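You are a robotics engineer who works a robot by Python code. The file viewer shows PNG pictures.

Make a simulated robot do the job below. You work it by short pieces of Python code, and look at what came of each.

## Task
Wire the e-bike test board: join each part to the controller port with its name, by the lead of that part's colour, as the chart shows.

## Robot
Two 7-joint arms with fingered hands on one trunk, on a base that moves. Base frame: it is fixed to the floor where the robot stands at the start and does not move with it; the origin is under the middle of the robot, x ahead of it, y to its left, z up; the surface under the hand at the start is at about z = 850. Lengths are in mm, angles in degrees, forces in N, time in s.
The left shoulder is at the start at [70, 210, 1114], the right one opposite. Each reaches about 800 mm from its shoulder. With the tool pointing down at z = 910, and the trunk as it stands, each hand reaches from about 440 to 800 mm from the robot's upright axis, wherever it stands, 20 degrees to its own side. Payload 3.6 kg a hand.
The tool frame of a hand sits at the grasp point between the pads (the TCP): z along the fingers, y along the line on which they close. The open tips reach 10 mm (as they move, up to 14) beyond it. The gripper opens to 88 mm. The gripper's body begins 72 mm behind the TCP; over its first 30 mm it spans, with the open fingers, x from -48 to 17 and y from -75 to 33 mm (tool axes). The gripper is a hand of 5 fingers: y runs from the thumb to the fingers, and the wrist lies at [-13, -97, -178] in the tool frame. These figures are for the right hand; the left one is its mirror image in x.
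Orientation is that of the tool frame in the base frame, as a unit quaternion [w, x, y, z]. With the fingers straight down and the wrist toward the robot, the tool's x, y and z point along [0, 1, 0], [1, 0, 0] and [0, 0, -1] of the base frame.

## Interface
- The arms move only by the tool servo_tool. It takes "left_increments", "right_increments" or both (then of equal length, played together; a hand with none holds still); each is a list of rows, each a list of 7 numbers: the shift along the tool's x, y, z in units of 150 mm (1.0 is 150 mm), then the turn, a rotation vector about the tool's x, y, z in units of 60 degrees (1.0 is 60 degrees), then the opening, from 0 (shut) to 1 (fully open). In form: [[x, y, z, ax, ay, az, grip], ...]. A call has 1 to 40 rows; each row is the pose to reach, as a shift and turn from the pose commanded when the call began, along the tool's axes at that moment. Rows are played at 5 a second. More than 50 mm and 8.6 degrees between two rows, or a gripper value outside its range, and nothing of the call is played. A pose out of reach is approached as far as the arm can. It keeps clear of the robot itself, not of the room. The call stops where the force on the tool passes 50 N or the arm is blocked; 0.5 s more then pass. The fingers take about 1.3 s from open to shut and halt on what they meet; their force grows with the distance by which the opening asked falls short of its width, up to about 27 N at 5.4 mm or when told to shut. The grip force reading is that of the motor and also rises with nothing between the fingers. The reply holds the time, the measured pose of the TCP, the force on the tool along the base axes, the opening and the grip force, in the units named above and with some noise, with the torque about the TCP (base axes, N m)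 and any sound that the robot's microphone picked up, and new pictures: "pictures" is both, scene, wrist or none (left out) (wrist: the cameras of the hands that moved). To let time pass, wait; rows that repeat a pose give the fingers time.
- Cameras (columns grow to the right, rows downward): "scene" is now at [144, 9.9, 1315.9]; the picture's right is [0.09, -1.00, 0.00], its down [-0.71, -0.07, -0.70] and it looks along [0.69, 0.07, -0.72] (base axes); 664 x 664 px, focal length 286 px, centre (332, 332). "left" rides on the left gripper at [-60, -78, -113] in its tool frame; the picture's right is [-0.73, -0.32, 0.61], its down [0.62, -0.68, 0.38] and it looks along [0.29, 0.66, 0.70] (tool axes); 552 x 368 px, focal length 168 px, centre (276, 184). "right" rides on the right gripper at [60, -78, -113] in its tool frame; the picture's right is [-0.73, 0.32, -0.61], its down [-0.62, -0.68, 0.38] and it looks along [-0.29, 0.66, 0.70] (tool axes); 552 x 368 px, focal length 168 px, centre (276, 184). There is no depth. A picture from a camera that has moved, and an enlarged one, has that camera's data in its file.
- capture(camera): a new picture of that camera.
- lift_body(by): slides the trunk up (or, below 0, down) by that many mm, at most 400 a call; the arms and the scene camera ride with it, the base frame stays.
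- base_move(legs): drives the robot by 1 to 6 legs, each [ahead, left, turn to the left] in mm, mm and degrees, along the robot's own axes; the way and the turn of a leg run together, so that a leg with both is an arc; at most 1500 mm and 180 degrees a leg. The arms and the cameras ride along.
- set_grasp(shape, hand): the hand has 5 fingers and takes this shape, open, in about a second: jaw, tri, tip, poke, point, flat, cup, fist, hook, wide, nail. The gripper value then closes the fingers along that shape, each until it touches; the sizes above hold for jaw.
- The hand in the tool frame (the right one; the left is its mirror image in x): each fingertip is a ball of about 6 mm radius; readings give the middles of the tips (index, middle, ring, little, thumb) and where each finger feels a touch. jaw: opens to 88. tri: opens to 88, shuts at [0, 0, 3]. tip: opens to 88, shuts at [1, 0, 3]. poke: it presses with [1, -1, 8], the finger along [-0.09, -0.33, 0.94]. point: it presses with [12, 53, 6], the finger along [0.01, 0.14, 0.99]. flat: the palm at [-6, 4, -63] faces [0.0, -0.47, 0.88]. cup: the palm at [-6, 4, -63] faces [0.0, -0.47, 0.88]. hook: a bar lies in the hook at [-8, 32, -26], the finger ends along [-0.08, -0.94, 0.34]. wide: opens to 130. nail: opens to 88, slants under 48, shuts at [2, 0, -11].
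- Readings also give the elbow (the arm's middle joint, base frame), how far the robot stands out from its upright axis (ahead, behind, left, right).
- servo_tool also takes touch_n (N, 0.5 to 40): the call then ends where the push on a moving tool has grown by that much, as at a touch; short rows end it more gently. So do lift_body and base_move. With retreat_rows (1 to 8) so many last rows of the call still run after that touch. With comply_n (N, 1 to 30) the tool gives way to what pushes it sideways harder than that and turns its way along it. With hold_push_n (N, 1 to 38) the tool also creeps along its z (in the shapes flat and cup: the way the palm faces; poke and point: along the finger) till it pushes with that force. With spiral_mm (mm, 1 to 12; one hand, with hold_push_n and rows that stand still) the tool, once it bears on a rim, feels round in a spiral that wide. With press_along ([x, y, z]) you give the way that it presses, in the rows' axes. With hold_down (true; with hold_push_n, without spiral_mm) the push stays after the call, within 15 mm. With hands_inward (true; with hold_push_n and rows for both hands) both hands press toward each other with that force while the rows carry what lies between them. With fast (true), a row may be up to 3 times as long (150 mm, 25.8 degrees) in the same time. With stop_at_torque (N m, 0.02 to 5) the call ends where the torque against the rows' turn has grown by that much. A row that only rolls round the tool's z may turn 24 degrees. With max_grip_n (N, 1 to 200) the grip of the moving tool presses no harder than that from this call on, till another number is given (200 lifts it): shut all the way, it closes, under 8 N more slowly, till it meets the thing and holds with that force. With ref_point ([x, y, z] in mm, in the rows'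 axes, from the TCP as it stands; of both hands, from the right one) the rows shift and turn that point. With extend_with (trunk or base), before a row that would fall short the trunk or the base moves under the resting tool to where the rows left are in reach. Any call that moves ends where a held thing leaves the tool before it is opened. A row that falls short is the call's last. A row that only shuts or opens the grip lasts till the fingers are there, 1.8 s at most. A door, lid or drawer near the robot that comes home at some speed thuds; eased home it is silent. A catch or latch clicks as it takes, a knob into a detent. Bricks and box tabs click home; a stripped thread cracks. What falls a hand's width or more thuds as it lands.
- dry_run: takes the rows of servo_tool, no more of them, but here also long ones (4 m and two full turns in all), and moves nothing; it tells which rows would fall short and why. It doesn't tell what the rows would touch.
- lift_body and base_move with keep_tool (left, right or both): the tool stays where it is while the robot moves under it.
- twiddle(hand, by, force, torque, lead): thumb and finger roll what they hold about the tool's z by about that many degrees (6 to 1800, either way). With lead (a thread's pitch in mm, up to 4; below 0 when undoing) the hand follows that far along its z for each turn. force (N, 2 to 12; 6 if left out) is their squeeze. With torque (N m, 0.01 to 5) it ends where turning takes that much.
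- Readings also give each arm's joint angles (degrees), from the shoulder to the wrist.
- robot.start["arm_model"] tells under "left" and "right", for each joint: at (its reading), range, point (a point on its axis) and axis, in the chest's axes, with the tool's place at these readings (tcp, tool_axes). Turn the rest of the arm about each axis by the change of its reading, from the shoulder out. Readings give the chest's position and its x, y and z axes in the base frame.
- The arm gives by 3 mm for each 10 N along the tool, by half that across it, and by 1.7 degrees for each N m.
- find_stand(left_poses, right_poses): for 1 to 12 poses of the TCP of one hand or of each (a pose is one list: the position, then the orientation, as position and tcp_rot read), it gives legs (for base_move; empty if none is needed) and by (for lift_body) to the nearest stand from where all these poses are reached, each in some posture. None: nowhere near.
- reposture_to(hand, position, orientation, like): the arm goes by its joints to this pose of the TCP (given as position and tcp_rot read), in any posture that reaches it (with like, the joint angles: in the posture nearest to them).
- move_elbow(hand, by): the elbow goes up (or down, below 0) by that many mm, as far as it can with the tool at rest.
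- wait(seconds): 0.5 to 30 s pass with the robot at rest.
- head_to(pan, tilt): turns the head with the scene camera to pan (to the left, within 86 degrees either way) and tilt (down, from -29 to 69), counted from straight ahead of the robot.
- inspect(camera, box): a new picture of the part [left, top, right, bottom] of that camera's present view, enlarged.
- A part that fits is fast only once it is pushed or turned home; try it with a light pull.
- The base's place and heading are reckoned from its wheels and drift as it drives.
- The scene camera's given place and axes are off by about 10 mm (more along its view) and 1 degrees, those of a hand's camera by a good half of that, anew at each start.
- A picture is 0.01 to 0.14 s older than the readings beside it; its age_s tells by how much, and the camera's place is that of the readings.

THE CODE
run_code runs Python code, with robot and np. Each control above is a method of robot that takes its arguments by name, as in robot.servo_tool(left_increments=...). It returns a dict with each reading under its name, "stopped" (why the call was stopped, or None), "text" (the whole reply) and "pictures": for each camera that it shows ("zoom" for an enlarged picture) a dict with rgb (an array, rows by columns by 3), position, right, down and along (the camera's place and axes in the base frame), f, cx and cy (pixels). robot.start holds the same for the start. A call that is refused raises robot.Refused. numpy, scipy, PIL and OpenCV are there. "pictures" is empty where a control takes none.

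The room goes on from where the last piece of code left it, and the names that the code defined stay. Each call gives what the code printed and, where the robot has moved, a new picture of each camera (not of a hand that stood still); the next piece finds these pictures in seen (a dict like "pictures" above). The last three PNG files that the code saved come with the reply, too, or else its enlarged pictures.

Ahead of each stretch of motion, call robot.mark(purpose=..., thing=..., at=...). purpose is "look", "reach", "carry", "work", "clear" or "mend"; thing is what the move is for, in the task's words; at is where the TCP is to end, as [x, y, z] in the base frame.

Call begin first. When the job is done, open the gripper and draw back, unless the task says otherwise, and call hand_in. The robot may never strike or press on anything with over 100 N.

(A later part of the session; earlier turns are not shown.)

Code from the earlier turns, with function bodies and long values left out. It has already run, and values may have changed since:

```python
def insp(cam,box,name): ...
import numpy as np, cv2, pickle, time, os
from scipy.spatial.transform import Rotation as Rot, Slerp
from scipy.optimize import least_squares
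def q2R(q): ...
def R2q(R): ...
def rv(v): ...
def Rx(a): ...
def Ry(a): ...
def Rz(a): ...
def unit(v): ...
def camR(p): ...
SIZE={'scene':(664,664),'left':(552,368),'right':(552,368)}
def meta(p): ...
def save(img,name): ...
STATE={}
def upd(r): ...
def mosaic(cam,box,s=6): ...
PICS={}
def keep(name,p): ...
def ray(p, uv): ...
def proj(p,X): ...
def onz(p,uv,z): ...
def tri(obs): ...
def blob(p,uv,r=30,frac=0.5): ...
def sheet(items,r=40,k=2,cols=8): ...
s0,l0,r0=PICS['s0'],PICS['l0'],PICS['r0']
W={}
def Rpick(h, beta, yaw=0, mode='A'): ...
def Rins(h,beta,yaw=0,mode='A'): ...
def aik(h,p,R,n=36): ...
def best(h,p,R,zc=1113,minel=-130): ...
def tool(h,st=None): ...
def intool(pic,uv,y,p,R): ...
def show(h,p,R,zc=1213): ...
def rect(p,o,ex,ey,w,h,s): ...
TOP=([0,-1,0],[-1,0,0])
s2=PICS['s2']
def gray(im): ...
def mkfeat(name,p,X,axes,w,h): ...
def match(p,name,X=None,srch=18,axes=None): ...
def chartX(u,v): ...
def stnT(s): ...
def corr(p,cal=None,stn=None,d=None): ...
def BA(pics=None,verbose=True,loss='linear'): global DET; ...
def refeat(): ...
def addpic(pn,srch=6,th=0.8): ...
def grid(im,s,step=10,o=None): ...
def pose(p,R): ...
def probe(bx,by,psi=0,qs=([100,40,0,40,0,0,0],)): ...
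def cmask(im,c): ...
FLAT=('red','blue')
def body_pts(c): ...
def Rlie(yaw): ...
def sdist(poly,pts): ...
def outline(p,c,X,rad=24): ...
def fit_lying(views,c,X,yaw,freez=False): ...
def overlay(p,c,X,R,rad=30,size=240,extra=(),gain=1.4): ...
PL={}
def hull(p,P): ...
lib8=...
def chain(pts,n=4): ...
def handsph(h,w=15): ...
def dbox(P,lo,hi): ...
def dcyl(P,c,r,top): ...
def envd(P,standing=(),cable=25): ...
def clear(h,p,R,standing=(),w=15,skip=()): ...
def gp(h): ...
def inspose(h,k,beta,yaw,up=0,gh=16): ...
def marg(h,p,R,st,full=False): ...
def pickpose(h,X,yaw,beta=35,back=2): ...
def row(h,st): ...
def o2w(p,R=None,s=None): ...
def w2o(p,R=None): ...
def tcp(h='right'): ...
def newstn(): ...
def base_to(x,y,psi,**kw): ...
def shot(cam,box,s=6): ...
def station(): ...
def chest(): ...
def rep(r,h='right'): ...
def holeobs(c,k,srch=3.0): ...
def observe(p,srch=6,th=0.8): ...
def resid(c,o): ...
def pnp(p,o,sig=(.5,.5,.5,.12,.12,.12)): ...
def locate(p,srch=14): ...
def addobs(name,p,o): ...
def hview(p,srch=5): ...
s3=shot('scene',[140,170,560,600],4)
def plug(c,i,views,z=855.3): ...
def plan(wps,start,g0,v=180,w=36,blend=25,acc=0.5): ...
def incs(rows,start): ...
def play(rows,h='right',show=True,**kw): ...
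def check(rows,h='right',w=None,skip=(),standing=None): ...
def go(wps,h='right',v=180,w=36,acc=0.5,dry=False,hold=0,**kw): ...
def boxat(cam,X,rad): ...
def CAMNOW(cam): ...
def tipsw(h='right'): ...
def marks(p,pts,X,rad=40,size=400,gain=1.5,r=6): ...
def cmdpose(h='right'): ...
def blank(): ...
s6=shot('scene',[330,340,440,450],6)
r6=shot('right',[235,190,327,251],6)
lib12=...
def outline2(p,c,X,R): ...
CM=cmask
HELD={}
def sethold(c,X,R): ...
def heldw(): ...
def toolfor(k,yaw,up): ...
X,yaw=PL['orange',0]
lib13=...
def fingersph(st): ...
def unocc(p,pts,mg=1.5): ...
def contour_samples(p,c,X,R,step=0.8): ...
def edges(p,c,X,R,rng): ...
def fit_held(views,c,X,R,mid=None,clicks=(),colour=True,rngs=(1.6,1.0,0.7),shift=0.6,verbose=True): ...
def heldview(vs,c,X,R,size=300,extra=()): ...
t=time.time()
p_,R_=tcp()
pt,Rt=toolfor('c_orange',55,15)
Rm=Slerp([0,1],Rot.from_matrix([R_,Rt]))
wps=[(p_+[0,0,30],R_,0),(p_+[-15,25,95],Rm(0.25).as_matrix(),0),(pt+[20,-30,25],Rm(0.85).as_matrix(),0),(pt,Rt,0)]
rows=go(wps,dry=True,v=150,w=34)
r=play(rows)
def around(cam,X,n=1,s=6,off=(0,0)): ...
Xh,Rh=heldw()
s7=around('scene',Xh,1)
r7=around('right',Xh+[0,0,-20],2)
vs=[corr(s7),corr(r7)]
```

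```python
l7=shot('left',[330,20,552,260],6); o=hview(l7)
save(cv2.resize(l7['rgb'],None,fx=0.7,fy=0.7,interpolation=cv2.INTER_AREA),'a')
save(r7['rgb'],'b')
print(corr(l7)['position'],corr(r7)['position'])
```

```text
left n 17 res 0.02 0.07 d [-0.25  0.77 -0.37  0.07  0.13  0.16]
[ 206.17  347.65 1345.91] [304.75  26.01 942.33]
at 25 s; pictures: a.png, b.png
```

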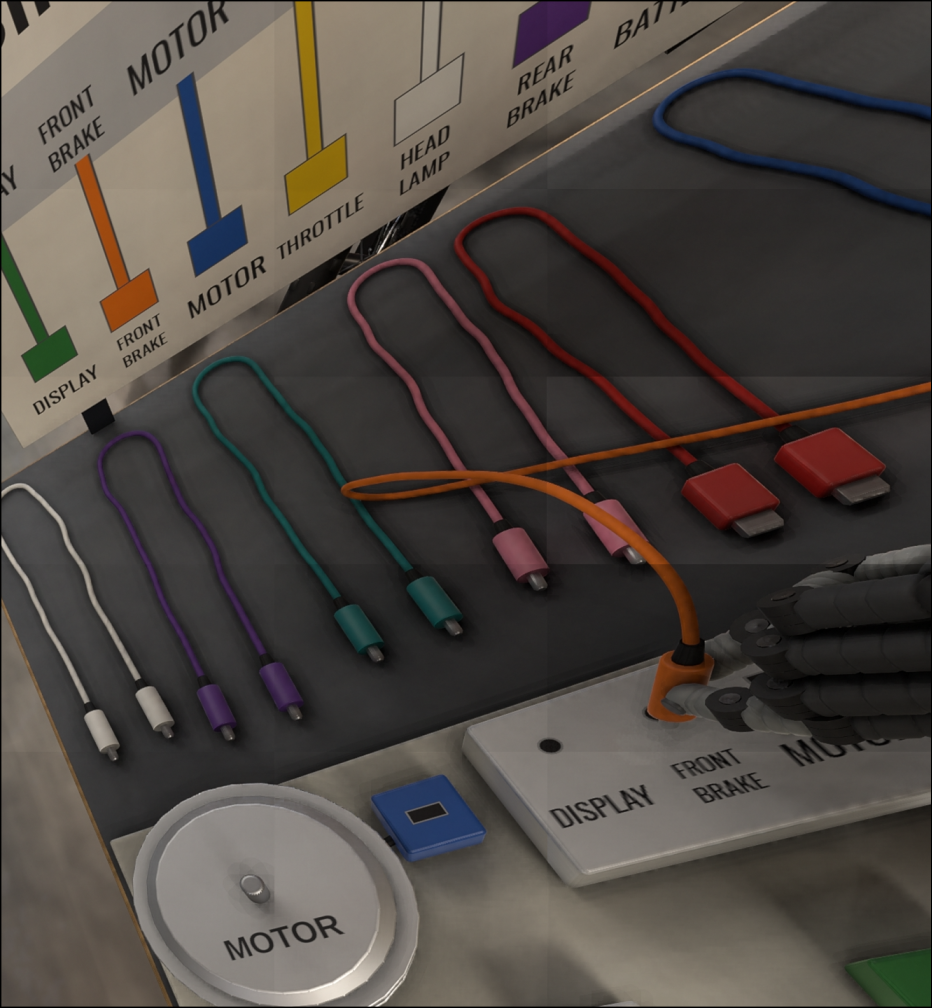

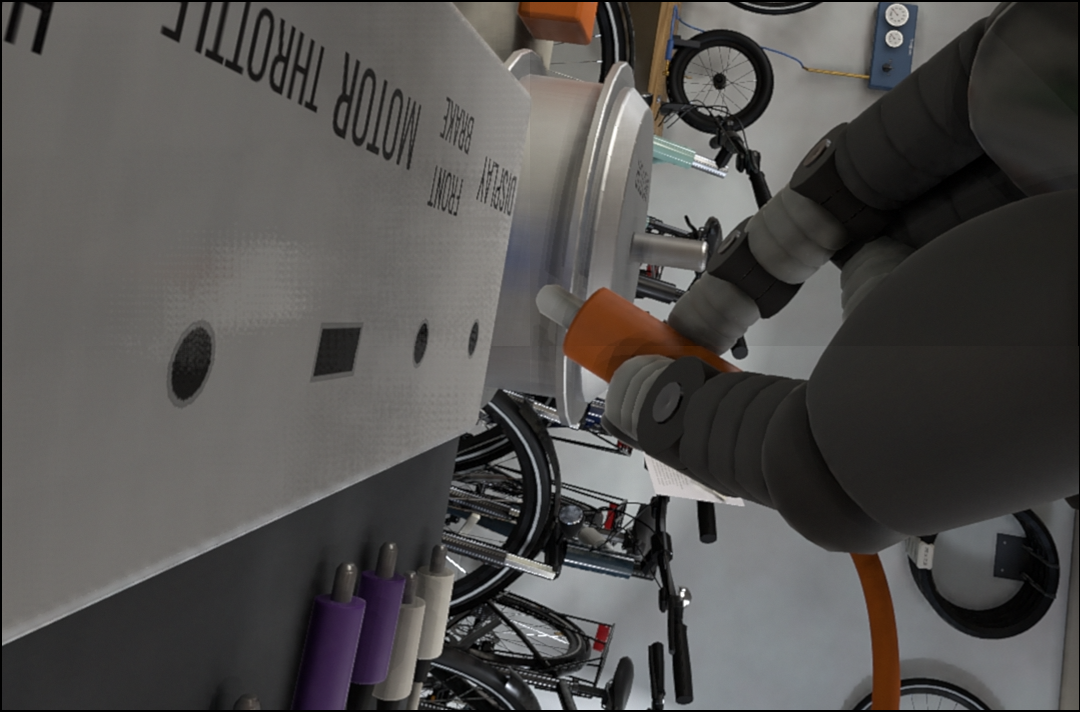

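```python
lib13=lib13.replace("p['cam']=='scene'","p['cam']!='right'").replace("v['cam']=='scene'","v['cam']!='right'"); open('lib13.py','w').write(lib13); exec(lib13)
r7b=shot('right',[60,120,320,300],4); o=hview(r7b); print(list(o))
mid=tipsw().mean(0); R0=Ry(22)@Rh; X0=mid+R0[:,2]*4
vs=[corr(r7),corr(l7)]
Xh,Rh=fit_held(vs,'orange',X0,R0,mid); print(Xh,Rh[:,2],'tip',Xh+23.6*Rh[:,2]-W['c_orange']); sethold('orange',Xh,Rh)
save(heldview(vs,'orange',Xh,Rh,400,extra=[W['c_orange']]),'a')
```

```text
right n 8 res 0.05 0.08 d [-0.78 -0.1   0.59 -0.03 -0.04 -0.15]
['t_blue', 't_yellow', 'c_green', 'c_orange', 'c_blue', 'c_yellow', 'c_white', 'p_white']
fit pts [('r', 0, 31), ('r', 1, 19), ('l', 0, 49), ('l', 1, 11)] shift [-0.29 -0.12 -0.12] sd [0.1  0.51 0.13 0.54 0.26]
[313.77 191.6  933.8 ] [-0.36  0.19 -0.91] tip [-10.29   6.46  16.39]
held: centre [4.   0.61 8.79] axis [0.8  0.24 0.55] pitch 34.5 skew 13.8 pinch in plug [ 4.46  0.4  -4.37] wide [-0.22  0.97 -0.11]
at 25 s; pictures: a.png
```

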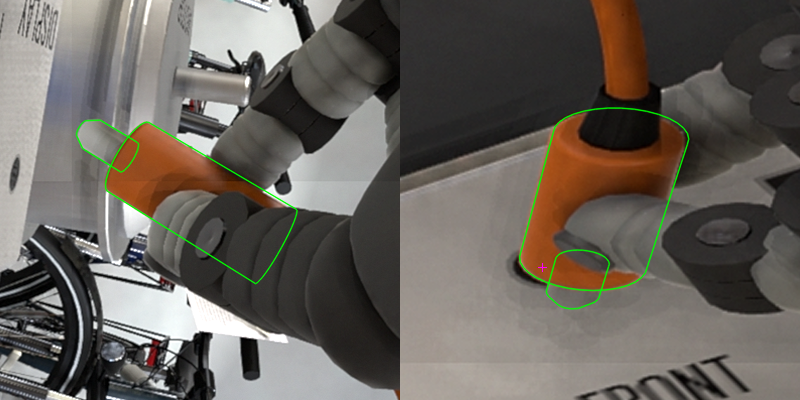

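```python
def upright(k,up,over=0.0,flat=False):
    X,R=heldw(); a=R[:,2]; ax=np.cross(a,[0,0,-1.]); ang=np.arcsin(np.linalg.norm(ax)); Q=rv(unit(ax)*ang*(1+over))
    Q0=rv(unit(ax)*ang)
    if flat:
        y=Q0@R[:,1]; dy=np.degrees(np.arctan2(y[0],y[1]))+BYAW; Q=Rz(dy)@Q; Q0=Rz(dy)@Q0
    Rt=Q@tcp()[1]; tip=HELD['X']+23.6*HELD['R'][:,2]
    return W[k]+[0,0,up]-Rt@tip,Rt
BYAW=-0.15
pt,Rt=upright('c_orange',8)
rows=go([(pt,Rt,0)],dry=True,v=60,w=30)
r=play(rows); print(r['right_fingertips'],tcp()[0]-pt)
def measure(k,cams=('left',),colour=True,big=True):
    global VS
    Xh,Rh=heldw(); c=HELD['c']
    rr=shot('right',[180,150,364,272],6); VS=[]
    rb=shot('right',[0,60,300,330],3) if big else None
    if big:
        o=hview(rb); rr['d']=rb.get('d',np.zeros(6)); HELD['rb']=(rb,o)
    dd=rr.get('d',np.zeros(6)); VS.append(corr(rr))
    for cam in cams:
        p=around(cam,Xh,2 if cam=='left' else 1); o=hview(p); VS.append(corr(p))
    # the hand as the camera places it
    c0=corr(rr,d=np.zeros(6)); Q=rv(np.radians(dd[3:])); T=lambda Y:Q@(Y-c0['position'])+c0['position']+dd[:3]
    X,R=fit_held(VS,c,T(Xh),Q@Rh,T(tipsw().mean(0)),colour=colour,shift=0.3)
    sethold(c,X,R); a=R[:,2]; print('tip-hole',X+23.6*a-W[k],'lean xy deg',np.degrees(np.arcsin(a[:2])),'wide',R[:,1])
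    save(heldview(VS,c,X,R,330,extra=[W[k]]),'a'); return X,R
Xh,Rh=measure('c_orange')
```

```text
rows 7 min clear [(28.6, 'ctrl', 0, 6), (29.1, 'ctrl', 0, 5)] | dry: every row is in reach right fingertips at the last pose, as now bent (base frame): [[306.0, 193.0, 931.0], [286.0, 160.0, 969.0], [285.0, 164.0, 984.0], [285.0, 166.0, 995.0], [319.0, 180.0, 933.0]]
t 26.8 stop stopped in row 6 (right hand): the held thing left the tool; the commanded pose is now the measured one | p [310.9 187.  939.1] F [0.0, -0.2, 0.4] M [-0.03, -0.01, 0.01] w 0.0 g 19.5 q [109, 22, -140, 127, -51, -22, 73]
   > right joints allow a turn about the tool's z of: [180.0, -60.0]
   > stopped in row 6 (right hand): the held thing left the tool; the commanded pose is now the measured one
[[1.8, -0.2, 2.4], [-6.9, -3.0, -39.8], [-21.2, -5.6, -45.7], [-30.4, -6.9, -52.0], [-6.1, 0.4, 1.5]] [-0.7   0.74  3.49]
right n 9 res 0.05 0.08 d [-0.86  0.26  1.21 -0.06 -0.02 -0.13]
left n 5 res 0.05 0.08 d [ 0.01  0.13 -0.15  0.16  0.05  0.13]
fit pts [('r', 0, 4), ('r', 1, 4), ('l', 0, 5)] shift [-0.05  0.   -0.01] sd [0.41 0.62 0.34 1.63 3.03]
held: centre [3.85 2.91 6.81] axis [0.76 0.25 0.6 ] pitch 38.5 skew 14.7 pinch in plug [ 0.03 -0.76 -8.18] wide [-0.23  0.97 -0.11]
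tip-hole [-9.08  5.77 13.19] lean xy deg [-9.66  9.86] wide [-0.77  0.59  0.24]
at 27 s; pictures: scene, right, a.png
```

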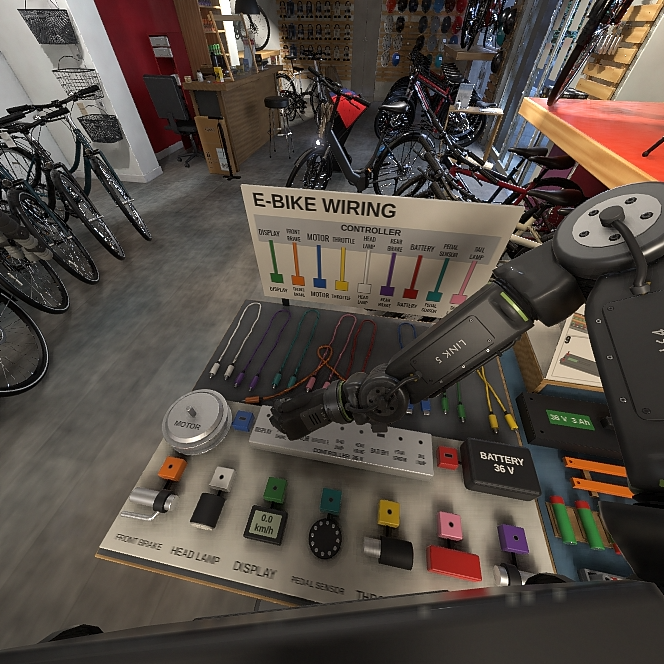

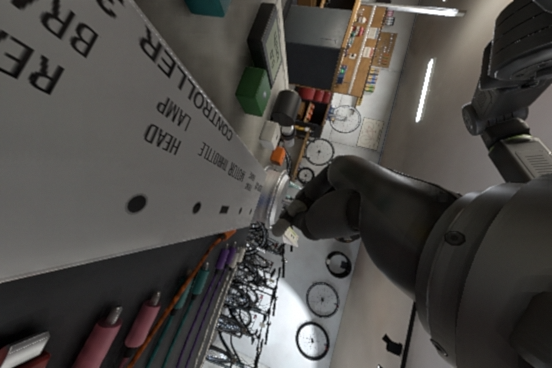

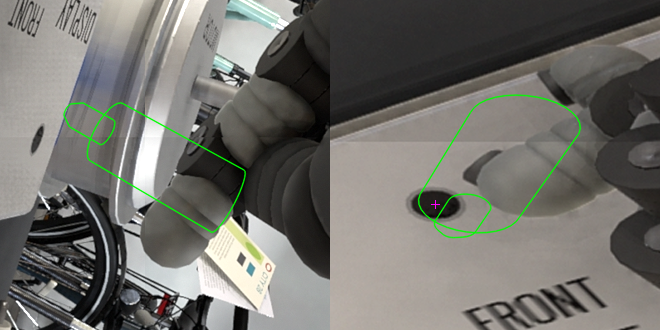

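```python
s8=shot('scene',[190,290,530,470],4); o=hview(s8)
l8=shot('left',[330,60,552,260],4); o=hview(l8)
save(np.vstack([grid(rect(corr(p_),[480,85,856],*TOP,700,340,2),2,50) for p_ in (s8,l8)]),'a')
```

```text
scene n 21 res 0.02 0.13 d [-0.17  0.17 -0.01 -0.03  0.14 -0.06]
left n 12 res 0.02 0.08 d [ 0.34  0.47 -0.44  0.11  0.09  0.12]
at 27 s; pictures: a.png
```

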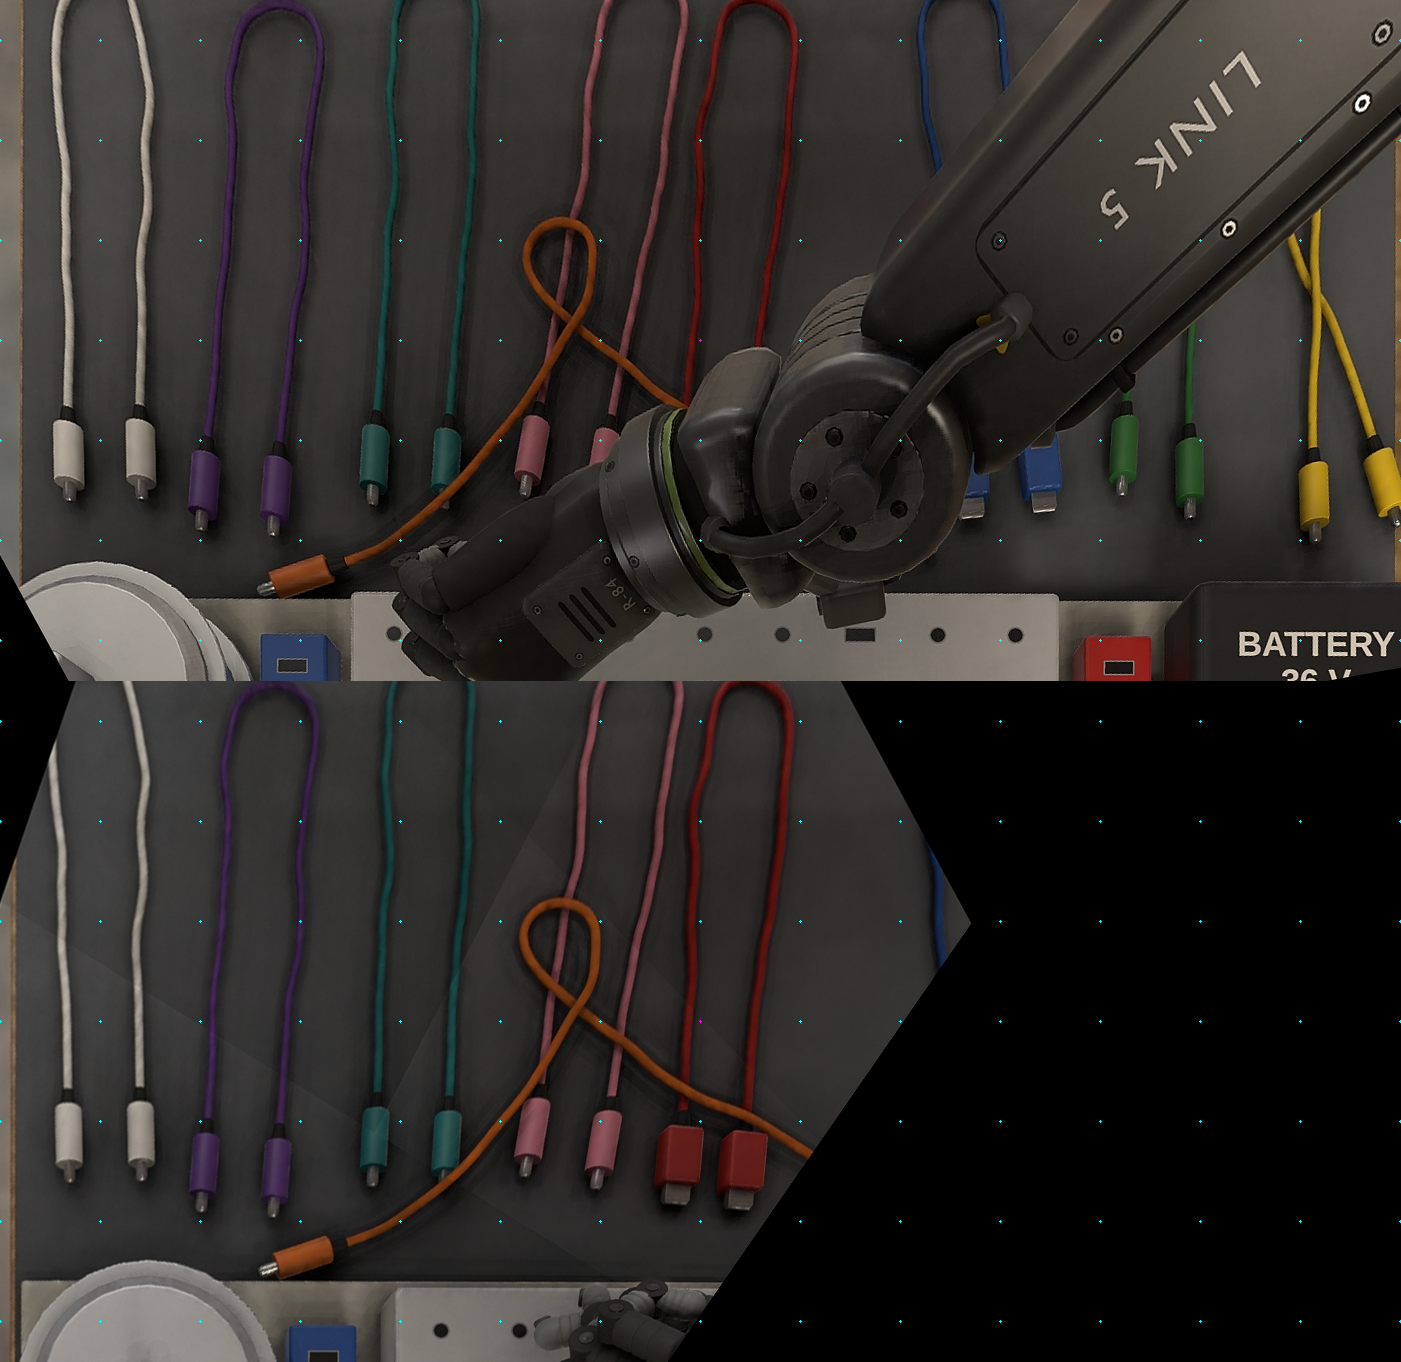

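```python
lib8=lib8.replace("S=chain([[1,g,4,6],[2,g+8,-9,7],[4,g+17,-30,7.5],[9,22,-62,11]])+chain([[1,-g,4,6],[1,-g-8,-12,7.5],[3,-30,-42,9],[3,-28,-68,16]])",
 "S=chain([[1,g,2.7,6],[2,g+7,-5,6.5],[4,g*0.6+17,-26,7],[9,22,-62,11]])+chain([[1,-g,2,6.5],[1,-g-12,-9,7.5],[2,-g*0.5-29,-31,9],[3,-42,-58,15]])").replace("GP=np.array([1,0,4.])","GP=np.array([0.7,-0.9,2.5])").replace("[260,-250,800],[335,-136,902]","[260,-254,800],[339,-143,900]")
open('lib8.py','w').write(lib8); exec(lib8)
def pickpose(h,X,yaw,beta=38,back=4,roll=0):
    sg=1 if h=='right' else -1
    R=Rz(yaw)@Rx(-roll*sg)@Rpick(h,beta,0); return X+Rz(yaw)@[back,0,0]-R@gp(h),R
PL['orange',0]=(np.array([362,283,856.5]),-73)
X,yaw=plug('orange',0,[corr(s8),corr(l8)],856.5)
for beta in (20,30,38):
    for roll in (0,5,10,15):
        p_,R_=pickpose('right',X+[0,0,1],yaw,beta,4,roll); S=handsph('right',20); c=clear('right',p_,R_,w=20,skip=['table']); print(beta,roll,round(c[0],1),c[1],S[c[2]].round(),marg('right',p_,R_,station()))
rr=shot('right',[0,150,300,368],3); save(rr['rgb'],'a')
```

```text
orange 0 [361.62 283.52 856.5 ] -73.4 0.37
20 0 -0.5 ctrl [  2. -40. -44.  12.] 22
20 5 2.3 ctrl [  2. -38. -38.  10.] 25
20 10 4.5 ctrl [  2. -38. -38.  10.] 26
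20 15 7.4 ctrl [  2. -38. -38.  10.] 26
30 0 -7.6 ctrl [  2. -40. -44.  12.] 26
30 5 -4.4 ctrl [  2. -38. -38.  10.] 29
30 10 -2.0 ctrl [  2. -38. -38.  10.] 32
30 15 1.7 ctrl [  2. -38. -38.  10.] 32
38 0 -11.4 ctrl [  2. -40. -44.  12.] 32
38 5 -9.1 ctrl [  2. -38. -38.  10.] 33
38 10 -6.0 ctrl [  2. -38. -38.  10.] 35
38 15 -1.9 ctrl [  2. -38. -38.  10.] 36
at 27 s; pictures: a.png
```

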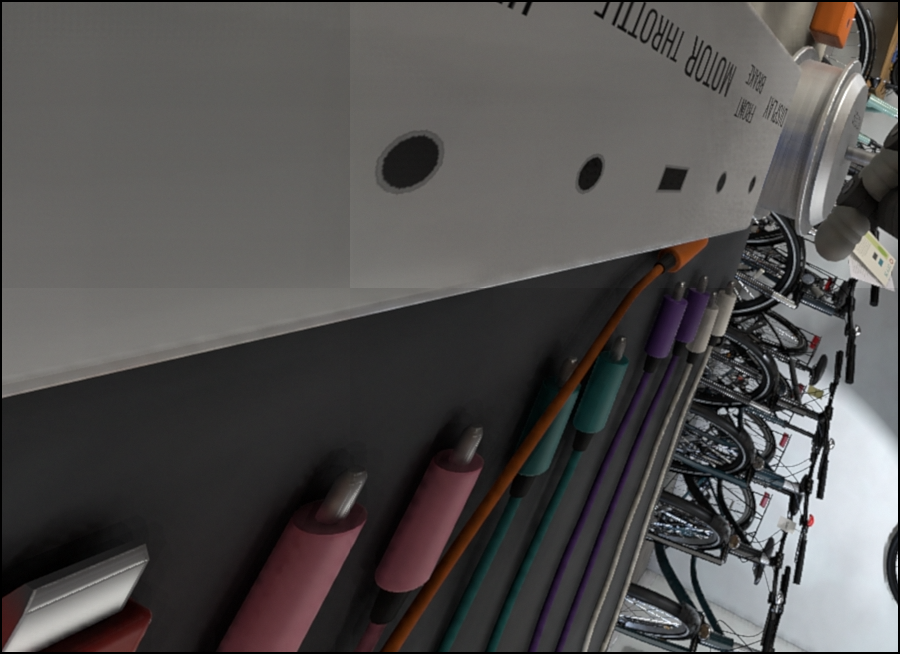

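```python
def track(rows,h='right',st=None):
    q=np.array(STATE[h+'_joint angles'],float); pc,Rc=chest(); out=[]
    for p,R,g in rows:
        q,e,m,P=ARM[h].ik(Rc.T@(p-pc),Rc.T@R,q,it=16,center=2); out.append((q,e,m))
    print('track: max err %.1f min margin %.0f'%(max(o[1] for o in out),min(o[2] for o in out)),'end q',out[-1][0].round(),'max step',np.abs(np.diff([o[0] for o in out],axis=0)).max().round() if len(out)>1 else 0)
    return out
pk,Rk=pickpose('right',X+[0,0,1.5],yaw+3,22,4,6)
p_,R_=tcp(); Rm=Slerp([0,1],Rot.from_matrix([R_,Rk])); print(np.degrees(Rot.from_matrix(R_.T@Rk).magnitude()))
wps=[(p_+[0,10,45],Rm(0.2).as_matrix(),22),(pk+[0,-15,95],Rm(0.8).as_matrix(),22),(pk+[3,0,55],Rk,22),(pk+[0,0,18],Rk,22)]
rows=go(wps,dry=True,w=40); track(rows);
for y in (60,75,85,95):
    pi_,Ri=inspose('right','c_orange',22,y,gh=17); c=clear('right',pi_,Ri); print(y,c,marg('right',pi_,Ri,station(),True)[:2])
blank()
```

```text
141.8929661967684
rows 21 min clear [(9.1, 'ctrl', 19, 20), (12.3, 'ctrl', 18, 19)] | dry: every row is in reach right fingertips at the last pose, as now bent (base frame): [[347.0, 277.0, 890.0], [374.0, 260.0, 915.0], [374.0, 244.0, 916.0], [377.0, 234.0, 918.0], [375.0, 278.0, 880.0]]
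track: max err 0.0 min margin 8 end q [  87.    6. -113.   98.   43.  -54.  118.] max step 8.0
60 (-7.4374254573888265, 'ctrl', 69) (np.float64(24.174817974885286), array([  76.39,   39.14, -115.9 ,  119.83,  -77.42,   -7.54,   64.51]))
75 (9.589992605698463, 'ctrl', 69) (np.float64(33.383082993192716), array([  68.28,   40.36, -102.19,  110.62,  -28.59,   21.7 ,    9.4 ]))
85 (11.242388233045403, 'ctrl', 13) (np.float64(40.63358896086601), array([  69.27,   37.5 , -100.97,  103.37,  -27.07,   35.9 ,    6.22]))
95 (11.242388233045403, 'ctrl', 13) (np.float64(34.00429502571882), array([  78.11,   31.58, -110.99,   95.39,  -14.26,   47.  ,   -5.54]))
at 27 s; pictures: scene, a.png
```

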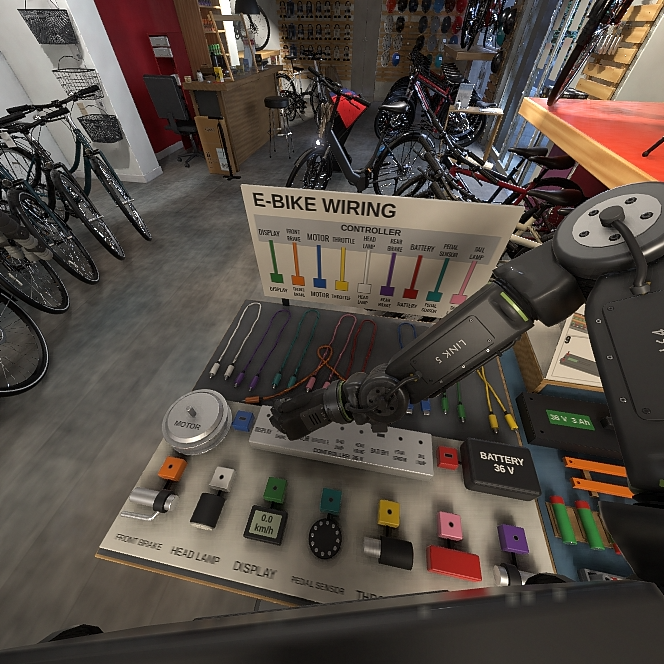

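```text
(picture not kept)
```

```python
wps=[(p_+[0,10,45],Rm(0.2).as_matrix(),40),(pk+[0,-15,95],Rm(0.8).as_matrix(),30),(pk+[3,0,55],Rk,22),(pk+[0,0,20],Rk,22)]
robot.mark(purpose='mend',thing='dropped orange plug',at=w2o(pk).tolist())
r=go(wps,w=40); print(r['right_fingertips'],tcp()[0]-pk,tipsw())
s9=shot('scene',[190,290,530,470],4); o=hview(s9)
r9=shot('right',[150,100,420,330],4); o=hview(r9); T=tipsw()
save(np.hstack([marks(corr(s9),T,T.mean(0),50,400),marks(corr(r9),T,T.mean(0),50,400)]),'a')
```

```text
t 32.2 stop None | p [363.3 281.1 880.2] F [-0.3, 0.1, -0.5] M [-0.03, 0.0, -0.01] w 22.9 g 0.1 q [87, 7, -113, 99, 43, -54, 118]
   > right joints allow a turn about the tool's z of: [100.0, -150.0]
[[-0.3, 15.8, 3.4], [-6.9, -3.0, -39.8], [-21.2, -5.6, -45.7], [-30.9, -6.9, -52.1], [-0.1, -17.9, 2.0]] [-1.28  2.43 20.25] [[377.37 287.23 875.29]
 [346.11 275.54 880.2 ]]
scene n 24 res 0.01 0.07 d [-0.1  -0.06 -0.   -0.02  0.14 -0.06]
few features ['p_blue']
at 32 s; pictures: scene, right, a.png
```

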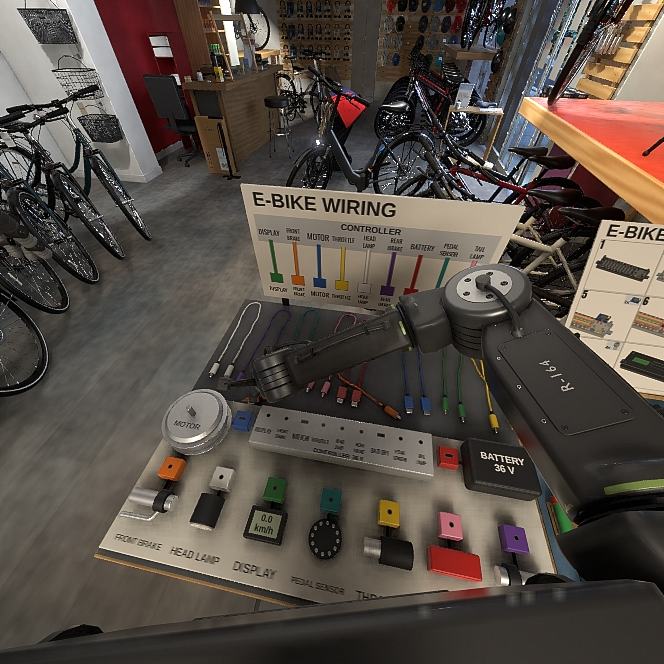

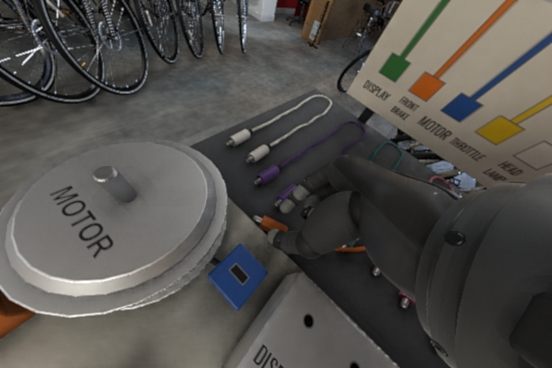

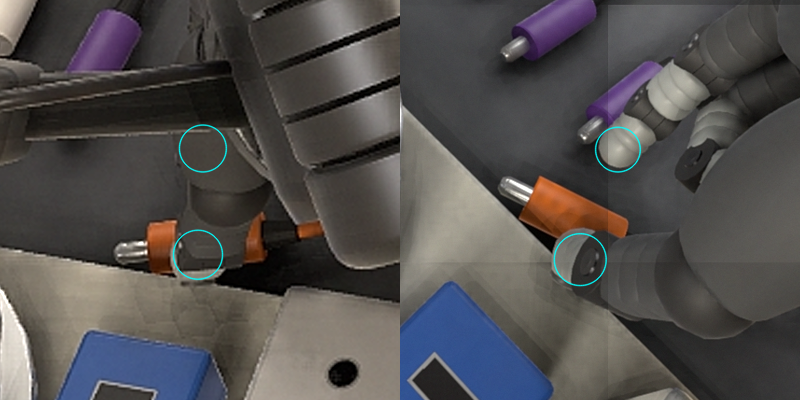

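```python
X,yaw=plug('orange',0,[corr(s8),corr(l8)],856.5)
pk,Rk=pickpose('right',X,yaw+3,22,3,6)
r=go([(pk+[0.5,0,10],Rk,18),(pk+[0.5,0,-2],Rk,18)],v=20,touch_n=2); print(r['right_fingertips'],tipsw())
p_,R_=tcp(); pk2,Rk2=pickpose('right',X+[8,0,0],yaw+3,22,3,3)
r=go([(np.r_[pk2[:2],p_[2]],Rk2,18)],v=20); print(tipsw())
r=go([(pk2+[0,0,-3],Rk2,18)],v=12,touch_n=3); print(r['right_fingertips'],tipsw())
r9=shot('right',[235,185,327,246],6); T=tipsw(); s9=around('scene',T.mean(0))
save(np.hstack([marks(corr(s9),T,T.mean(0),40,350),marks(corr(r9),T,T.mean(0),30,350)]),'a')
```

```text
orange 0 [361.62 283.52 856.5 ] -73.4 0.37
t 34.0 stop stopped in row 6 (right hand): the force on the tool changed by as much as was asked; the commanded pose now lies on the row's line, as far along as the tool got | p [364.6 280.3 869.9] F [1.9, 0.3, 2.5] M [-0.01, 0.02, 0.01] w 18.3 g 0.1 q [87, 6, -114, 99, 42, -53, 120]
   > right_touch: [-, -, -, -, [-1.9, -16.1, 10.2]]
   > right joints allow a turn about the tool's z of: [100.0, -150.0]
   > stopped in row 6 (right hand): the force on the tool changed by as much as was asked; the commanded pose now lies on the row's line, as far along as the tool got
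[[1.1, 15.2, 3.7], [-6.9, -3.3, -38.2], [-21.2, -5.6, -45.7], [-29.4, -6.9, -51.6], [-0.6, -13.7, 1.8]] [[377.72 287.43 865.3 ]
 [351.47 275.79 869.46]]
t 35.7 stop None | p [372.5 278.3 868.4] F [0.8, -0.2, -0.3] M [-0.01, 0.02, -0.02] w 19.7 g 0.1 q [86, 7, -114, 99, 38, -54, 121]
   > right joints allow a turn about the tool's z of: [100.0, -150.0]
[[385.88 285.63 864.55]
 [357.29 273.46 866.9 ]]
t 37.3 stop stopped in row 5 (right hand): the force on the tool changed by as much as was asked; the commanded pose now lies on the row's line, as far along as the tool got | p [373.9 277.7 865.5] F [-0.5, -0.8, 1.8] M [0.01, 0.02, -0.01] w 20.1 g 0.0 q [86, 7, -114, 99, 38, -54, 121]
   > right_touch: [-, -, -, -, [-0.9, -13.1, 6.2]]
   > right joints allow a turn about the tool's z of: [100.0, -150.0]
   > stopped in row 5 (right hand): the force on the tool changed by as much as was asked; the commanded pose now lies on the row's line, as far along as the tool got
[[1.1, 15.2, 3.7], [-6.9, -3.3, -38.2], [-21.2, -5.6, -45.7], [-29.4, -6.9, -51.6], [-0.4, -15.9, 2.4]] [[387.28 285.01 861.62]
 [358.68 272.87 864.03]]
at 37 s; pictures: scene, right, a.png
```

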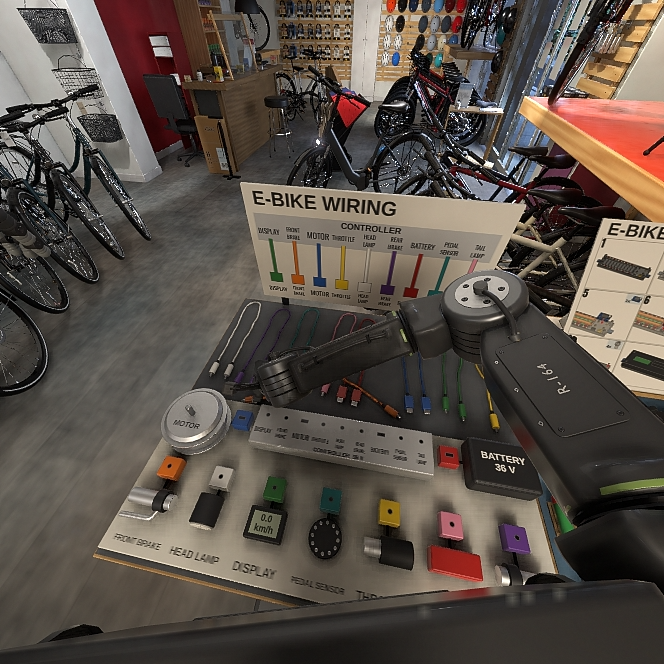

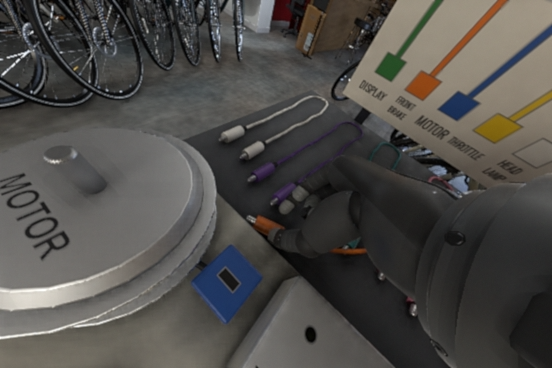

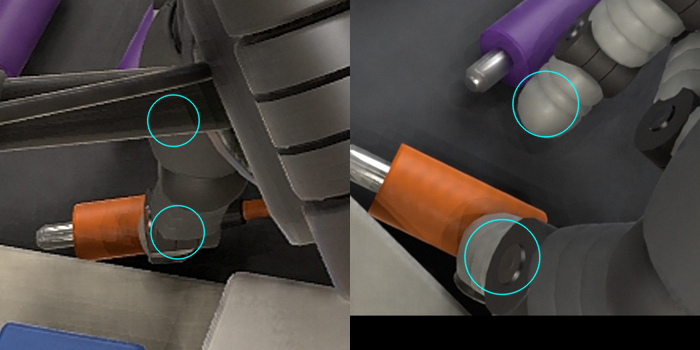

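```python
rb=shot('right',[150,0,552,368],3); o=hview(rb); print(list(o)); r9['d']=rb.get('d',np.zeros(6)); o=hview(s9)
vs=[corr(r9),corr(s9)]
Xh,Rh=fit_held(vs,'orange',np.array([365,283,856.5]),Rlie(-80)); print(Xh,Rh[:,2],HELD['sh'],tipsw())
save(heldview(vs,'orange',Xh,Rh,300),'a')
c_=[corr(s0),corr(s2),corr(l8),corr(s3)]
save(np.hstack([grid(rect(c,[350,290,858],*TOP,60,50,5),5,10) for c in c_]),'b')
```

```text
right n 11 res 0.01 0.05 d [-1.04  0.81 -0.31 -0.04 -0.06  0.04]
['k_sq0', 'k_lo0', 'k_sq1', 'k_lo1', 'k_sq2', 'k_lo2', 'k_sq3', 'k_lo3', 'k_lo4', 'c_green', 'p_blue']
scene n 7 res 0.07 0.94 d [-0.15 -0.21  0.43 -0.    0.17 -0.11]
fit pts [('r', 0, 60), ('r', 1, 25), ('s', 0, 29), ('s', 1, 22)] shift [-0.08 -0.47 -0.24] sd [0.4  0.21 0.94 0.61 1.14]
[360.34 283.2  858.86] [-0.29  0.95 -0.08] [-0.08 -0.47 -0.24] [[387.28 285.01 861.62]
 [358.68 272.87 864.03]]
at 37 s; pictures: a.png, b.png
```

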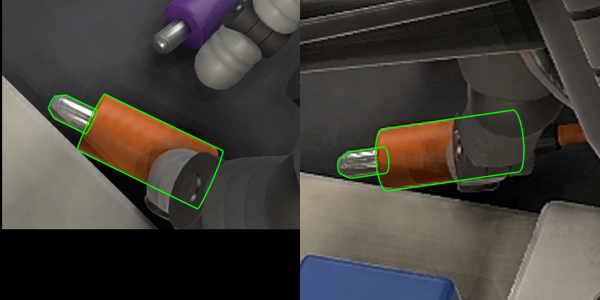

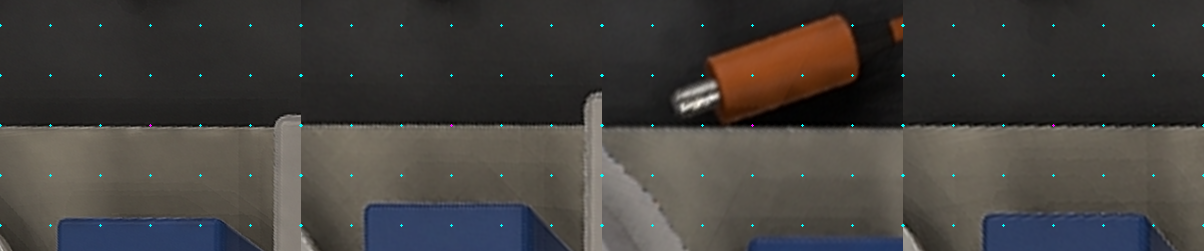

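```python
X=np.array([361.3,283.2,856.5]); yaw=-73
pk,Rk=pickpose('right',X,yaw,20,7,18); n=Rz(yaw)@Rx(-18)@[0,0,1]
pk=pk+n*4.0+[1.0,-0.6,0]
p_,R_=tcp()
rows=go([(p_+[-2,0,4],R_,18),(pk+[0,0,4],Rk,15)],v=20,dry=True); r=play(rows); print(tipsw())
r=go([(pk+[0,0,-2],Rk,15)],v=10,touch_n=2.5); print(tipsw())
p_,R_=tcp(); r=play([(p_,R_,0.0)],max_grip_n=4); print(r['right_fingertips'],tipsw())
r9=shot('right',[235,185,327,246],6); T=tipsw()
save(np.hstack([marks(corr(r9),T,T.mean(0),30,350)]),'a')
```

```text
rows 6 min clear [(3.8, 'table', 0, 5), (4.2, 'ctrl', 22, 0)] | dry: every row is in reach right fingertips at the last pose, as now bent (base frame): [[378.0, 282.0, 860.0], [378.0, 259.0, 900.0], [381.0, 244.0, 903.0], [384.0, 233.0, 906.0], [350.0, 272.0, 870.0]]
t 38.9 stop None | p [365.6 275.1 868. ] F [0.5, -0.3, -0.6] M [0.02, 0.03, 0.0] w 17.6 g 0.0 q [88, 5, -113, 92, 62, -52, 108]
   > right_touch: [-, -, -, -, [-4.5, -14.5, 8.8]]
   > right joints allow a turn about the tool's z of: [70.0, -40.0]
[[377.48 280.48 861.76]
 [352.76 271.72 870.77]]
t 40.2 stop stopped in row 4 (right hand): the force on the tool changed by as much as was asked; the commanded pose now lies on the row's line, as far along as the tool got | p [366.2 275.8 866.4] F [0.9, 0.0, -1.1] M [0.01, -0.01, -0.01] w 15.9 g 0.0 q [88, 5, -112, 92, 62, -52, 108]
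   > right_touch: [-, -, -, -, [-1.1, -15.2, 10.1]]
   > right joints allow a turn about the tool's z of: [70.0, -40.0]
   > stopped in row 4 (right hand): the force on the tool changed by as much as was asked; the commanded pose now lies on the row's line, as far along as the tool got
[[378.08 281.28 860.16]
 [353.44 272.97 869.15]]
t 41.5 stop None | p [366.2 275.7 866.9] F [0.2, 0.0, 1.2] M [0.0, 0.0, -0.01] w 4.3 g 3.8 q [88, 5, -112, 92, 62, -52, 108]
   > right_mean force: [0.49, -0.04, 0.82]
   > right_touch: [[0.1, 3.7, 6.1], -, -, -, [-1.2, -3.8, 5.9]]
   > right joints allow a turn about the tool's z of: [70.0, -40.0]
[[0.7, 5.1, 3.0], [-6.5, -2.8, -42.6], [-20.1, -6.5, -48.8], [-31.4, -6.6, -53.9], [1.4, -7.1, 1.6]] [[369.64 278.56 862.9 ]
 [358.93 275.44 868.07]]
at 41 s; pictures: scene, right, a.png
```

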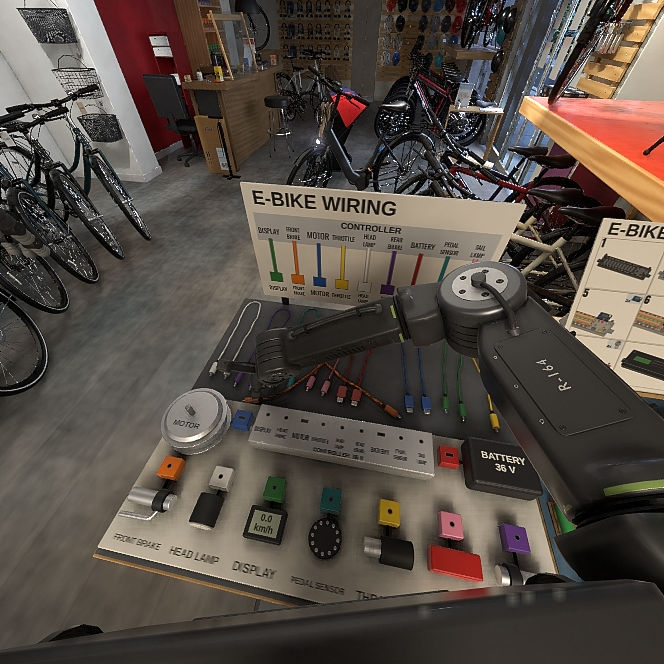

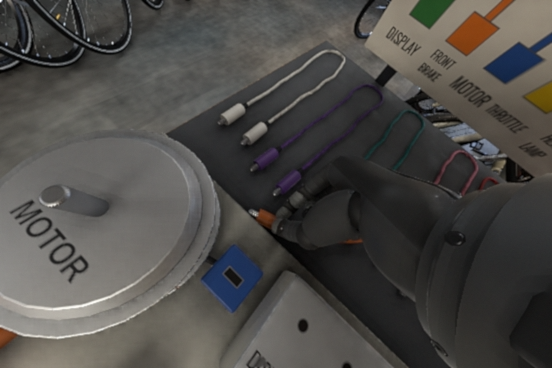

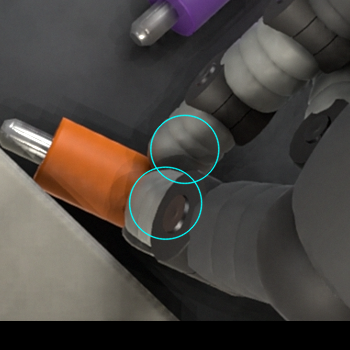

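```python
p_,R_=tcp()
r=go([(p_+[2,0,-1.2],R_,0),(p_+[15,-2,-1.2],R_,0)],v=20); print(r['right_fingertips'],tipsw())
r9=shot('right',[200,160,384,282],6); T=tipsw()
save(np.hstack([marks(corr(r9),T,T.mean(0),45,450)]),'a')
```

```text
t 43.2 stop stopped in row 7 (right hand): the held thing left the tool; the commanded pose is now the measured one | p [374.5 276.1 868.3] F [-1.4, 0.8, 3.6] M [-0.01, 0.04, -0.01] w 2.0 g 3.7 q [88, 6, -112, 90, 64, -51, 105]
   > right_touch: [-, -, -, -, [-1.4, -7.1, 8.1]]
   > right joints allow a turn about the tool's z of: [70.0, -40.0]
   > stopped in row 7 (right hand): the held thing left the tool; the commanded pose is now the measured one
[[1.9, 2.4, 1.9], [-6.6, -3.6, -45.2], [-21.5, -5.2, -51.9], [-31.5, -6.2, -56.8], [3.2, -6.8, 2.0]] [[375.67 279.02 866.48]
 [367.04 277.67 869.65]]
at 43 s; pictures: scene, right, a.png
```

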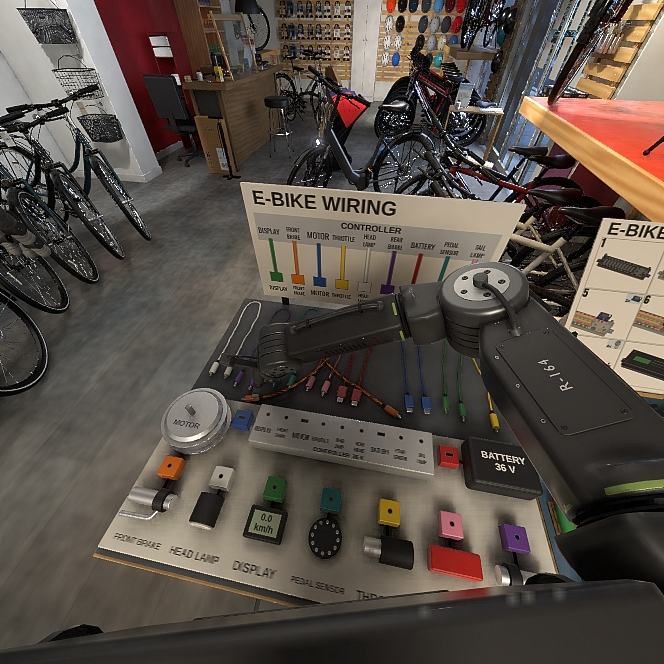

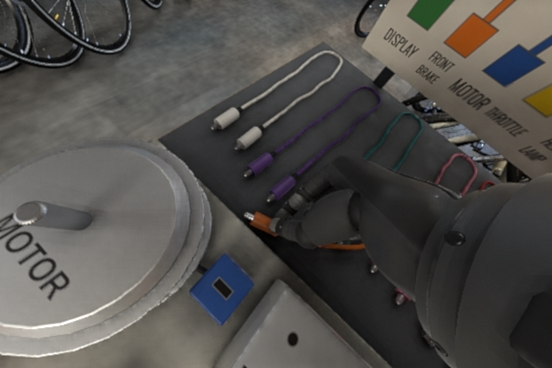

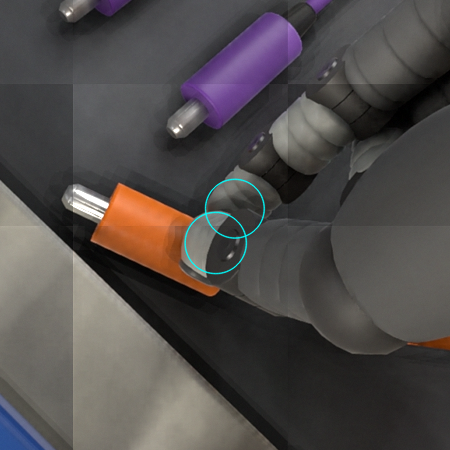

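```python
rb=shot('right',[150,0,552,368],3); o=hview(rb); r9['d']=rb.get('d',np.zeros(6))
X,yaw,e=fit_lying([corr(r9)],'orange',np.array([365,283,856.5]),-72); print(X,yaw,e)
Xh,Rh=fit_held([corr(r9)],'orange',X,Rlie(yaw),colour=False); print(Xh,Rh[:,2])
save(np.hstack([overlay(corr(r9),'orange',X,Rlie(yaw),size=300),grid(rect(corr(r9),[365,285,856.5],*TOP,60,60,5),5,10)[:300,:300]]),'a')
```

```text
right n 7 res 0.02 0.04 d [ 0.47 -0.53 -0.63 -0.11 -0.05 -0.03]
[364.03 283.94 856.5 ] -71.75791449516431 0.31514213486682674
fit pts [('r', 0, 51), ('r', 1, 26)] shift [0. 0. 0.] sd [0.17 0.14 1.06 0.54 2.69]
[363.48 283.78 858.47] [-0.33  0.94  0.12]
at 43 s; pictures: a.png
```

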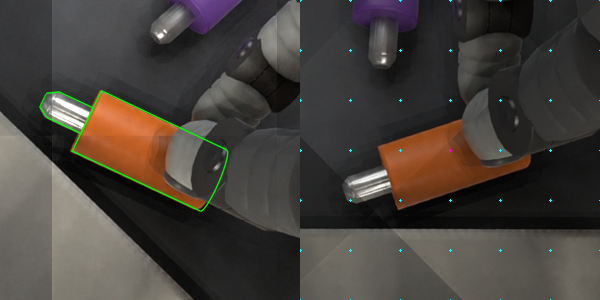

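```python
lib8=lib8.replace("'ctrl':dbox","'board':dbox(P,[60,-262,800],[349.6,425,860]),'ctrl':dbox"); open('lib8.py','w').write(lib8); exec(lib8)
X=np.array([363.6,283.8,856.5]); yaw=-72
for b in (5,10,15):
    pk,Rk=pickpose('right',X+[0,0,2],yaw,b,20,3); print(b,clear('right',pk+[2,0,0],Rk,w=14,skip=['table']))
pk,Rk=pickpose('right',X+[0,0,2],yaw,8,20.5,3); pk=pk+[2.5,0.5,0]
p_,R_=tcp()
rows=go([(p_+[0,0,9],R_,14),(pk+[0,0,16],Rk,14),(pk+[0,0,8],Rk,14)],v=40,dry=True); r=play(rows); print(tipsw())
r9=shot('right',[200,160,384,282],6); T=tipsw()
X,yaw,e=fit_lying([corr(r9)],'orange',X,-72); print(X,yaw,e)
save(np.hstack([marks(corr(r9),T,T.mean(0),45,400)]),'a')
```

```text
5 (-1.1364467277374217, 'ctrl', 22)
10 (-2.6034440561741965, 'ctrl', 22)
15 (-2.857092553198897, 'ctrl', 22)
rows 7 min clear [(1.6, 'ctrl', 21, 6), (2.4, 'ctrl', 20, 5)] | dry: every row is in reach right fingertips at the last pose, as now bent (base frame): [[375.0, 266.0, 866.0], [377.0, 250.0, 913.0], [380.0, 235.0, 917.0], [382.0, 225.0, 920.0], [366.0, 264.0, 867.0]]
t 45.2 stop None | p [374.6 264.4 867.6] F [-0.6, -0.1, -0.4] M [0.03, 0.04, 0.02] w 16.6 g 0.1 q [91, 0, -118, 96, 48, -63, 115]
   > right joints allow a turn about the tool's z of: [60.0, -150.0]
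[[386.35 268.38 863.25]
 [362.3  259.64 866.34]]
[362.26 282.67 856.5 ] -72.60524177804704 0.2859066013116083
at 45 s; pictures: scene, right, a.png
```

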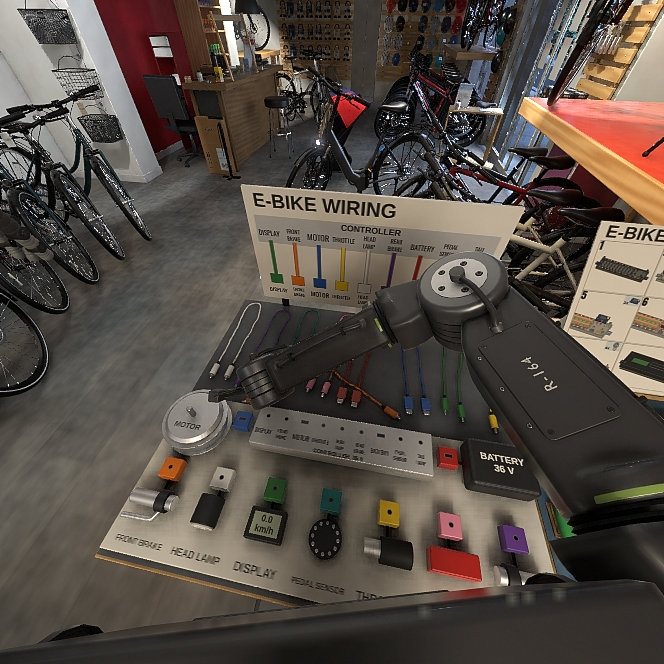

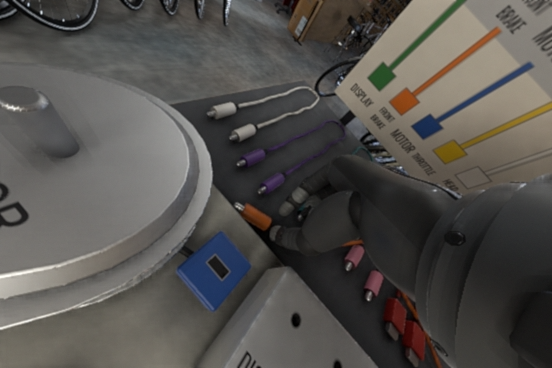

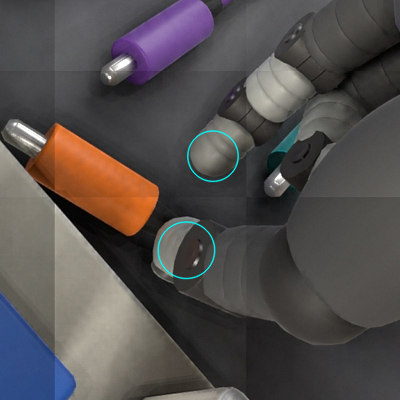

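```python
c5=corr(PICS['s5']); p5,R5=o2w(*tool('right',c5['state']))
im=rect(c5,p5+R5@[2,-35,-60],-R5[:,1],R5[:,2],170,160,4); im=np.clip(im*1.6,0,255).astype(np.uint8); im=grid(im,4,10)
for s_ in handsph('right',17)[:26]:
    cv2.circle(im,(int(im.shape[1]//2-(s_[1]+35)*4),int(im.shape[0]//2+(s_[2]+60)*4)),int(s_[3]*4),(255,255,0),1)
save(im,'a')
```

```text
at 45 s; pictures: a.png
```

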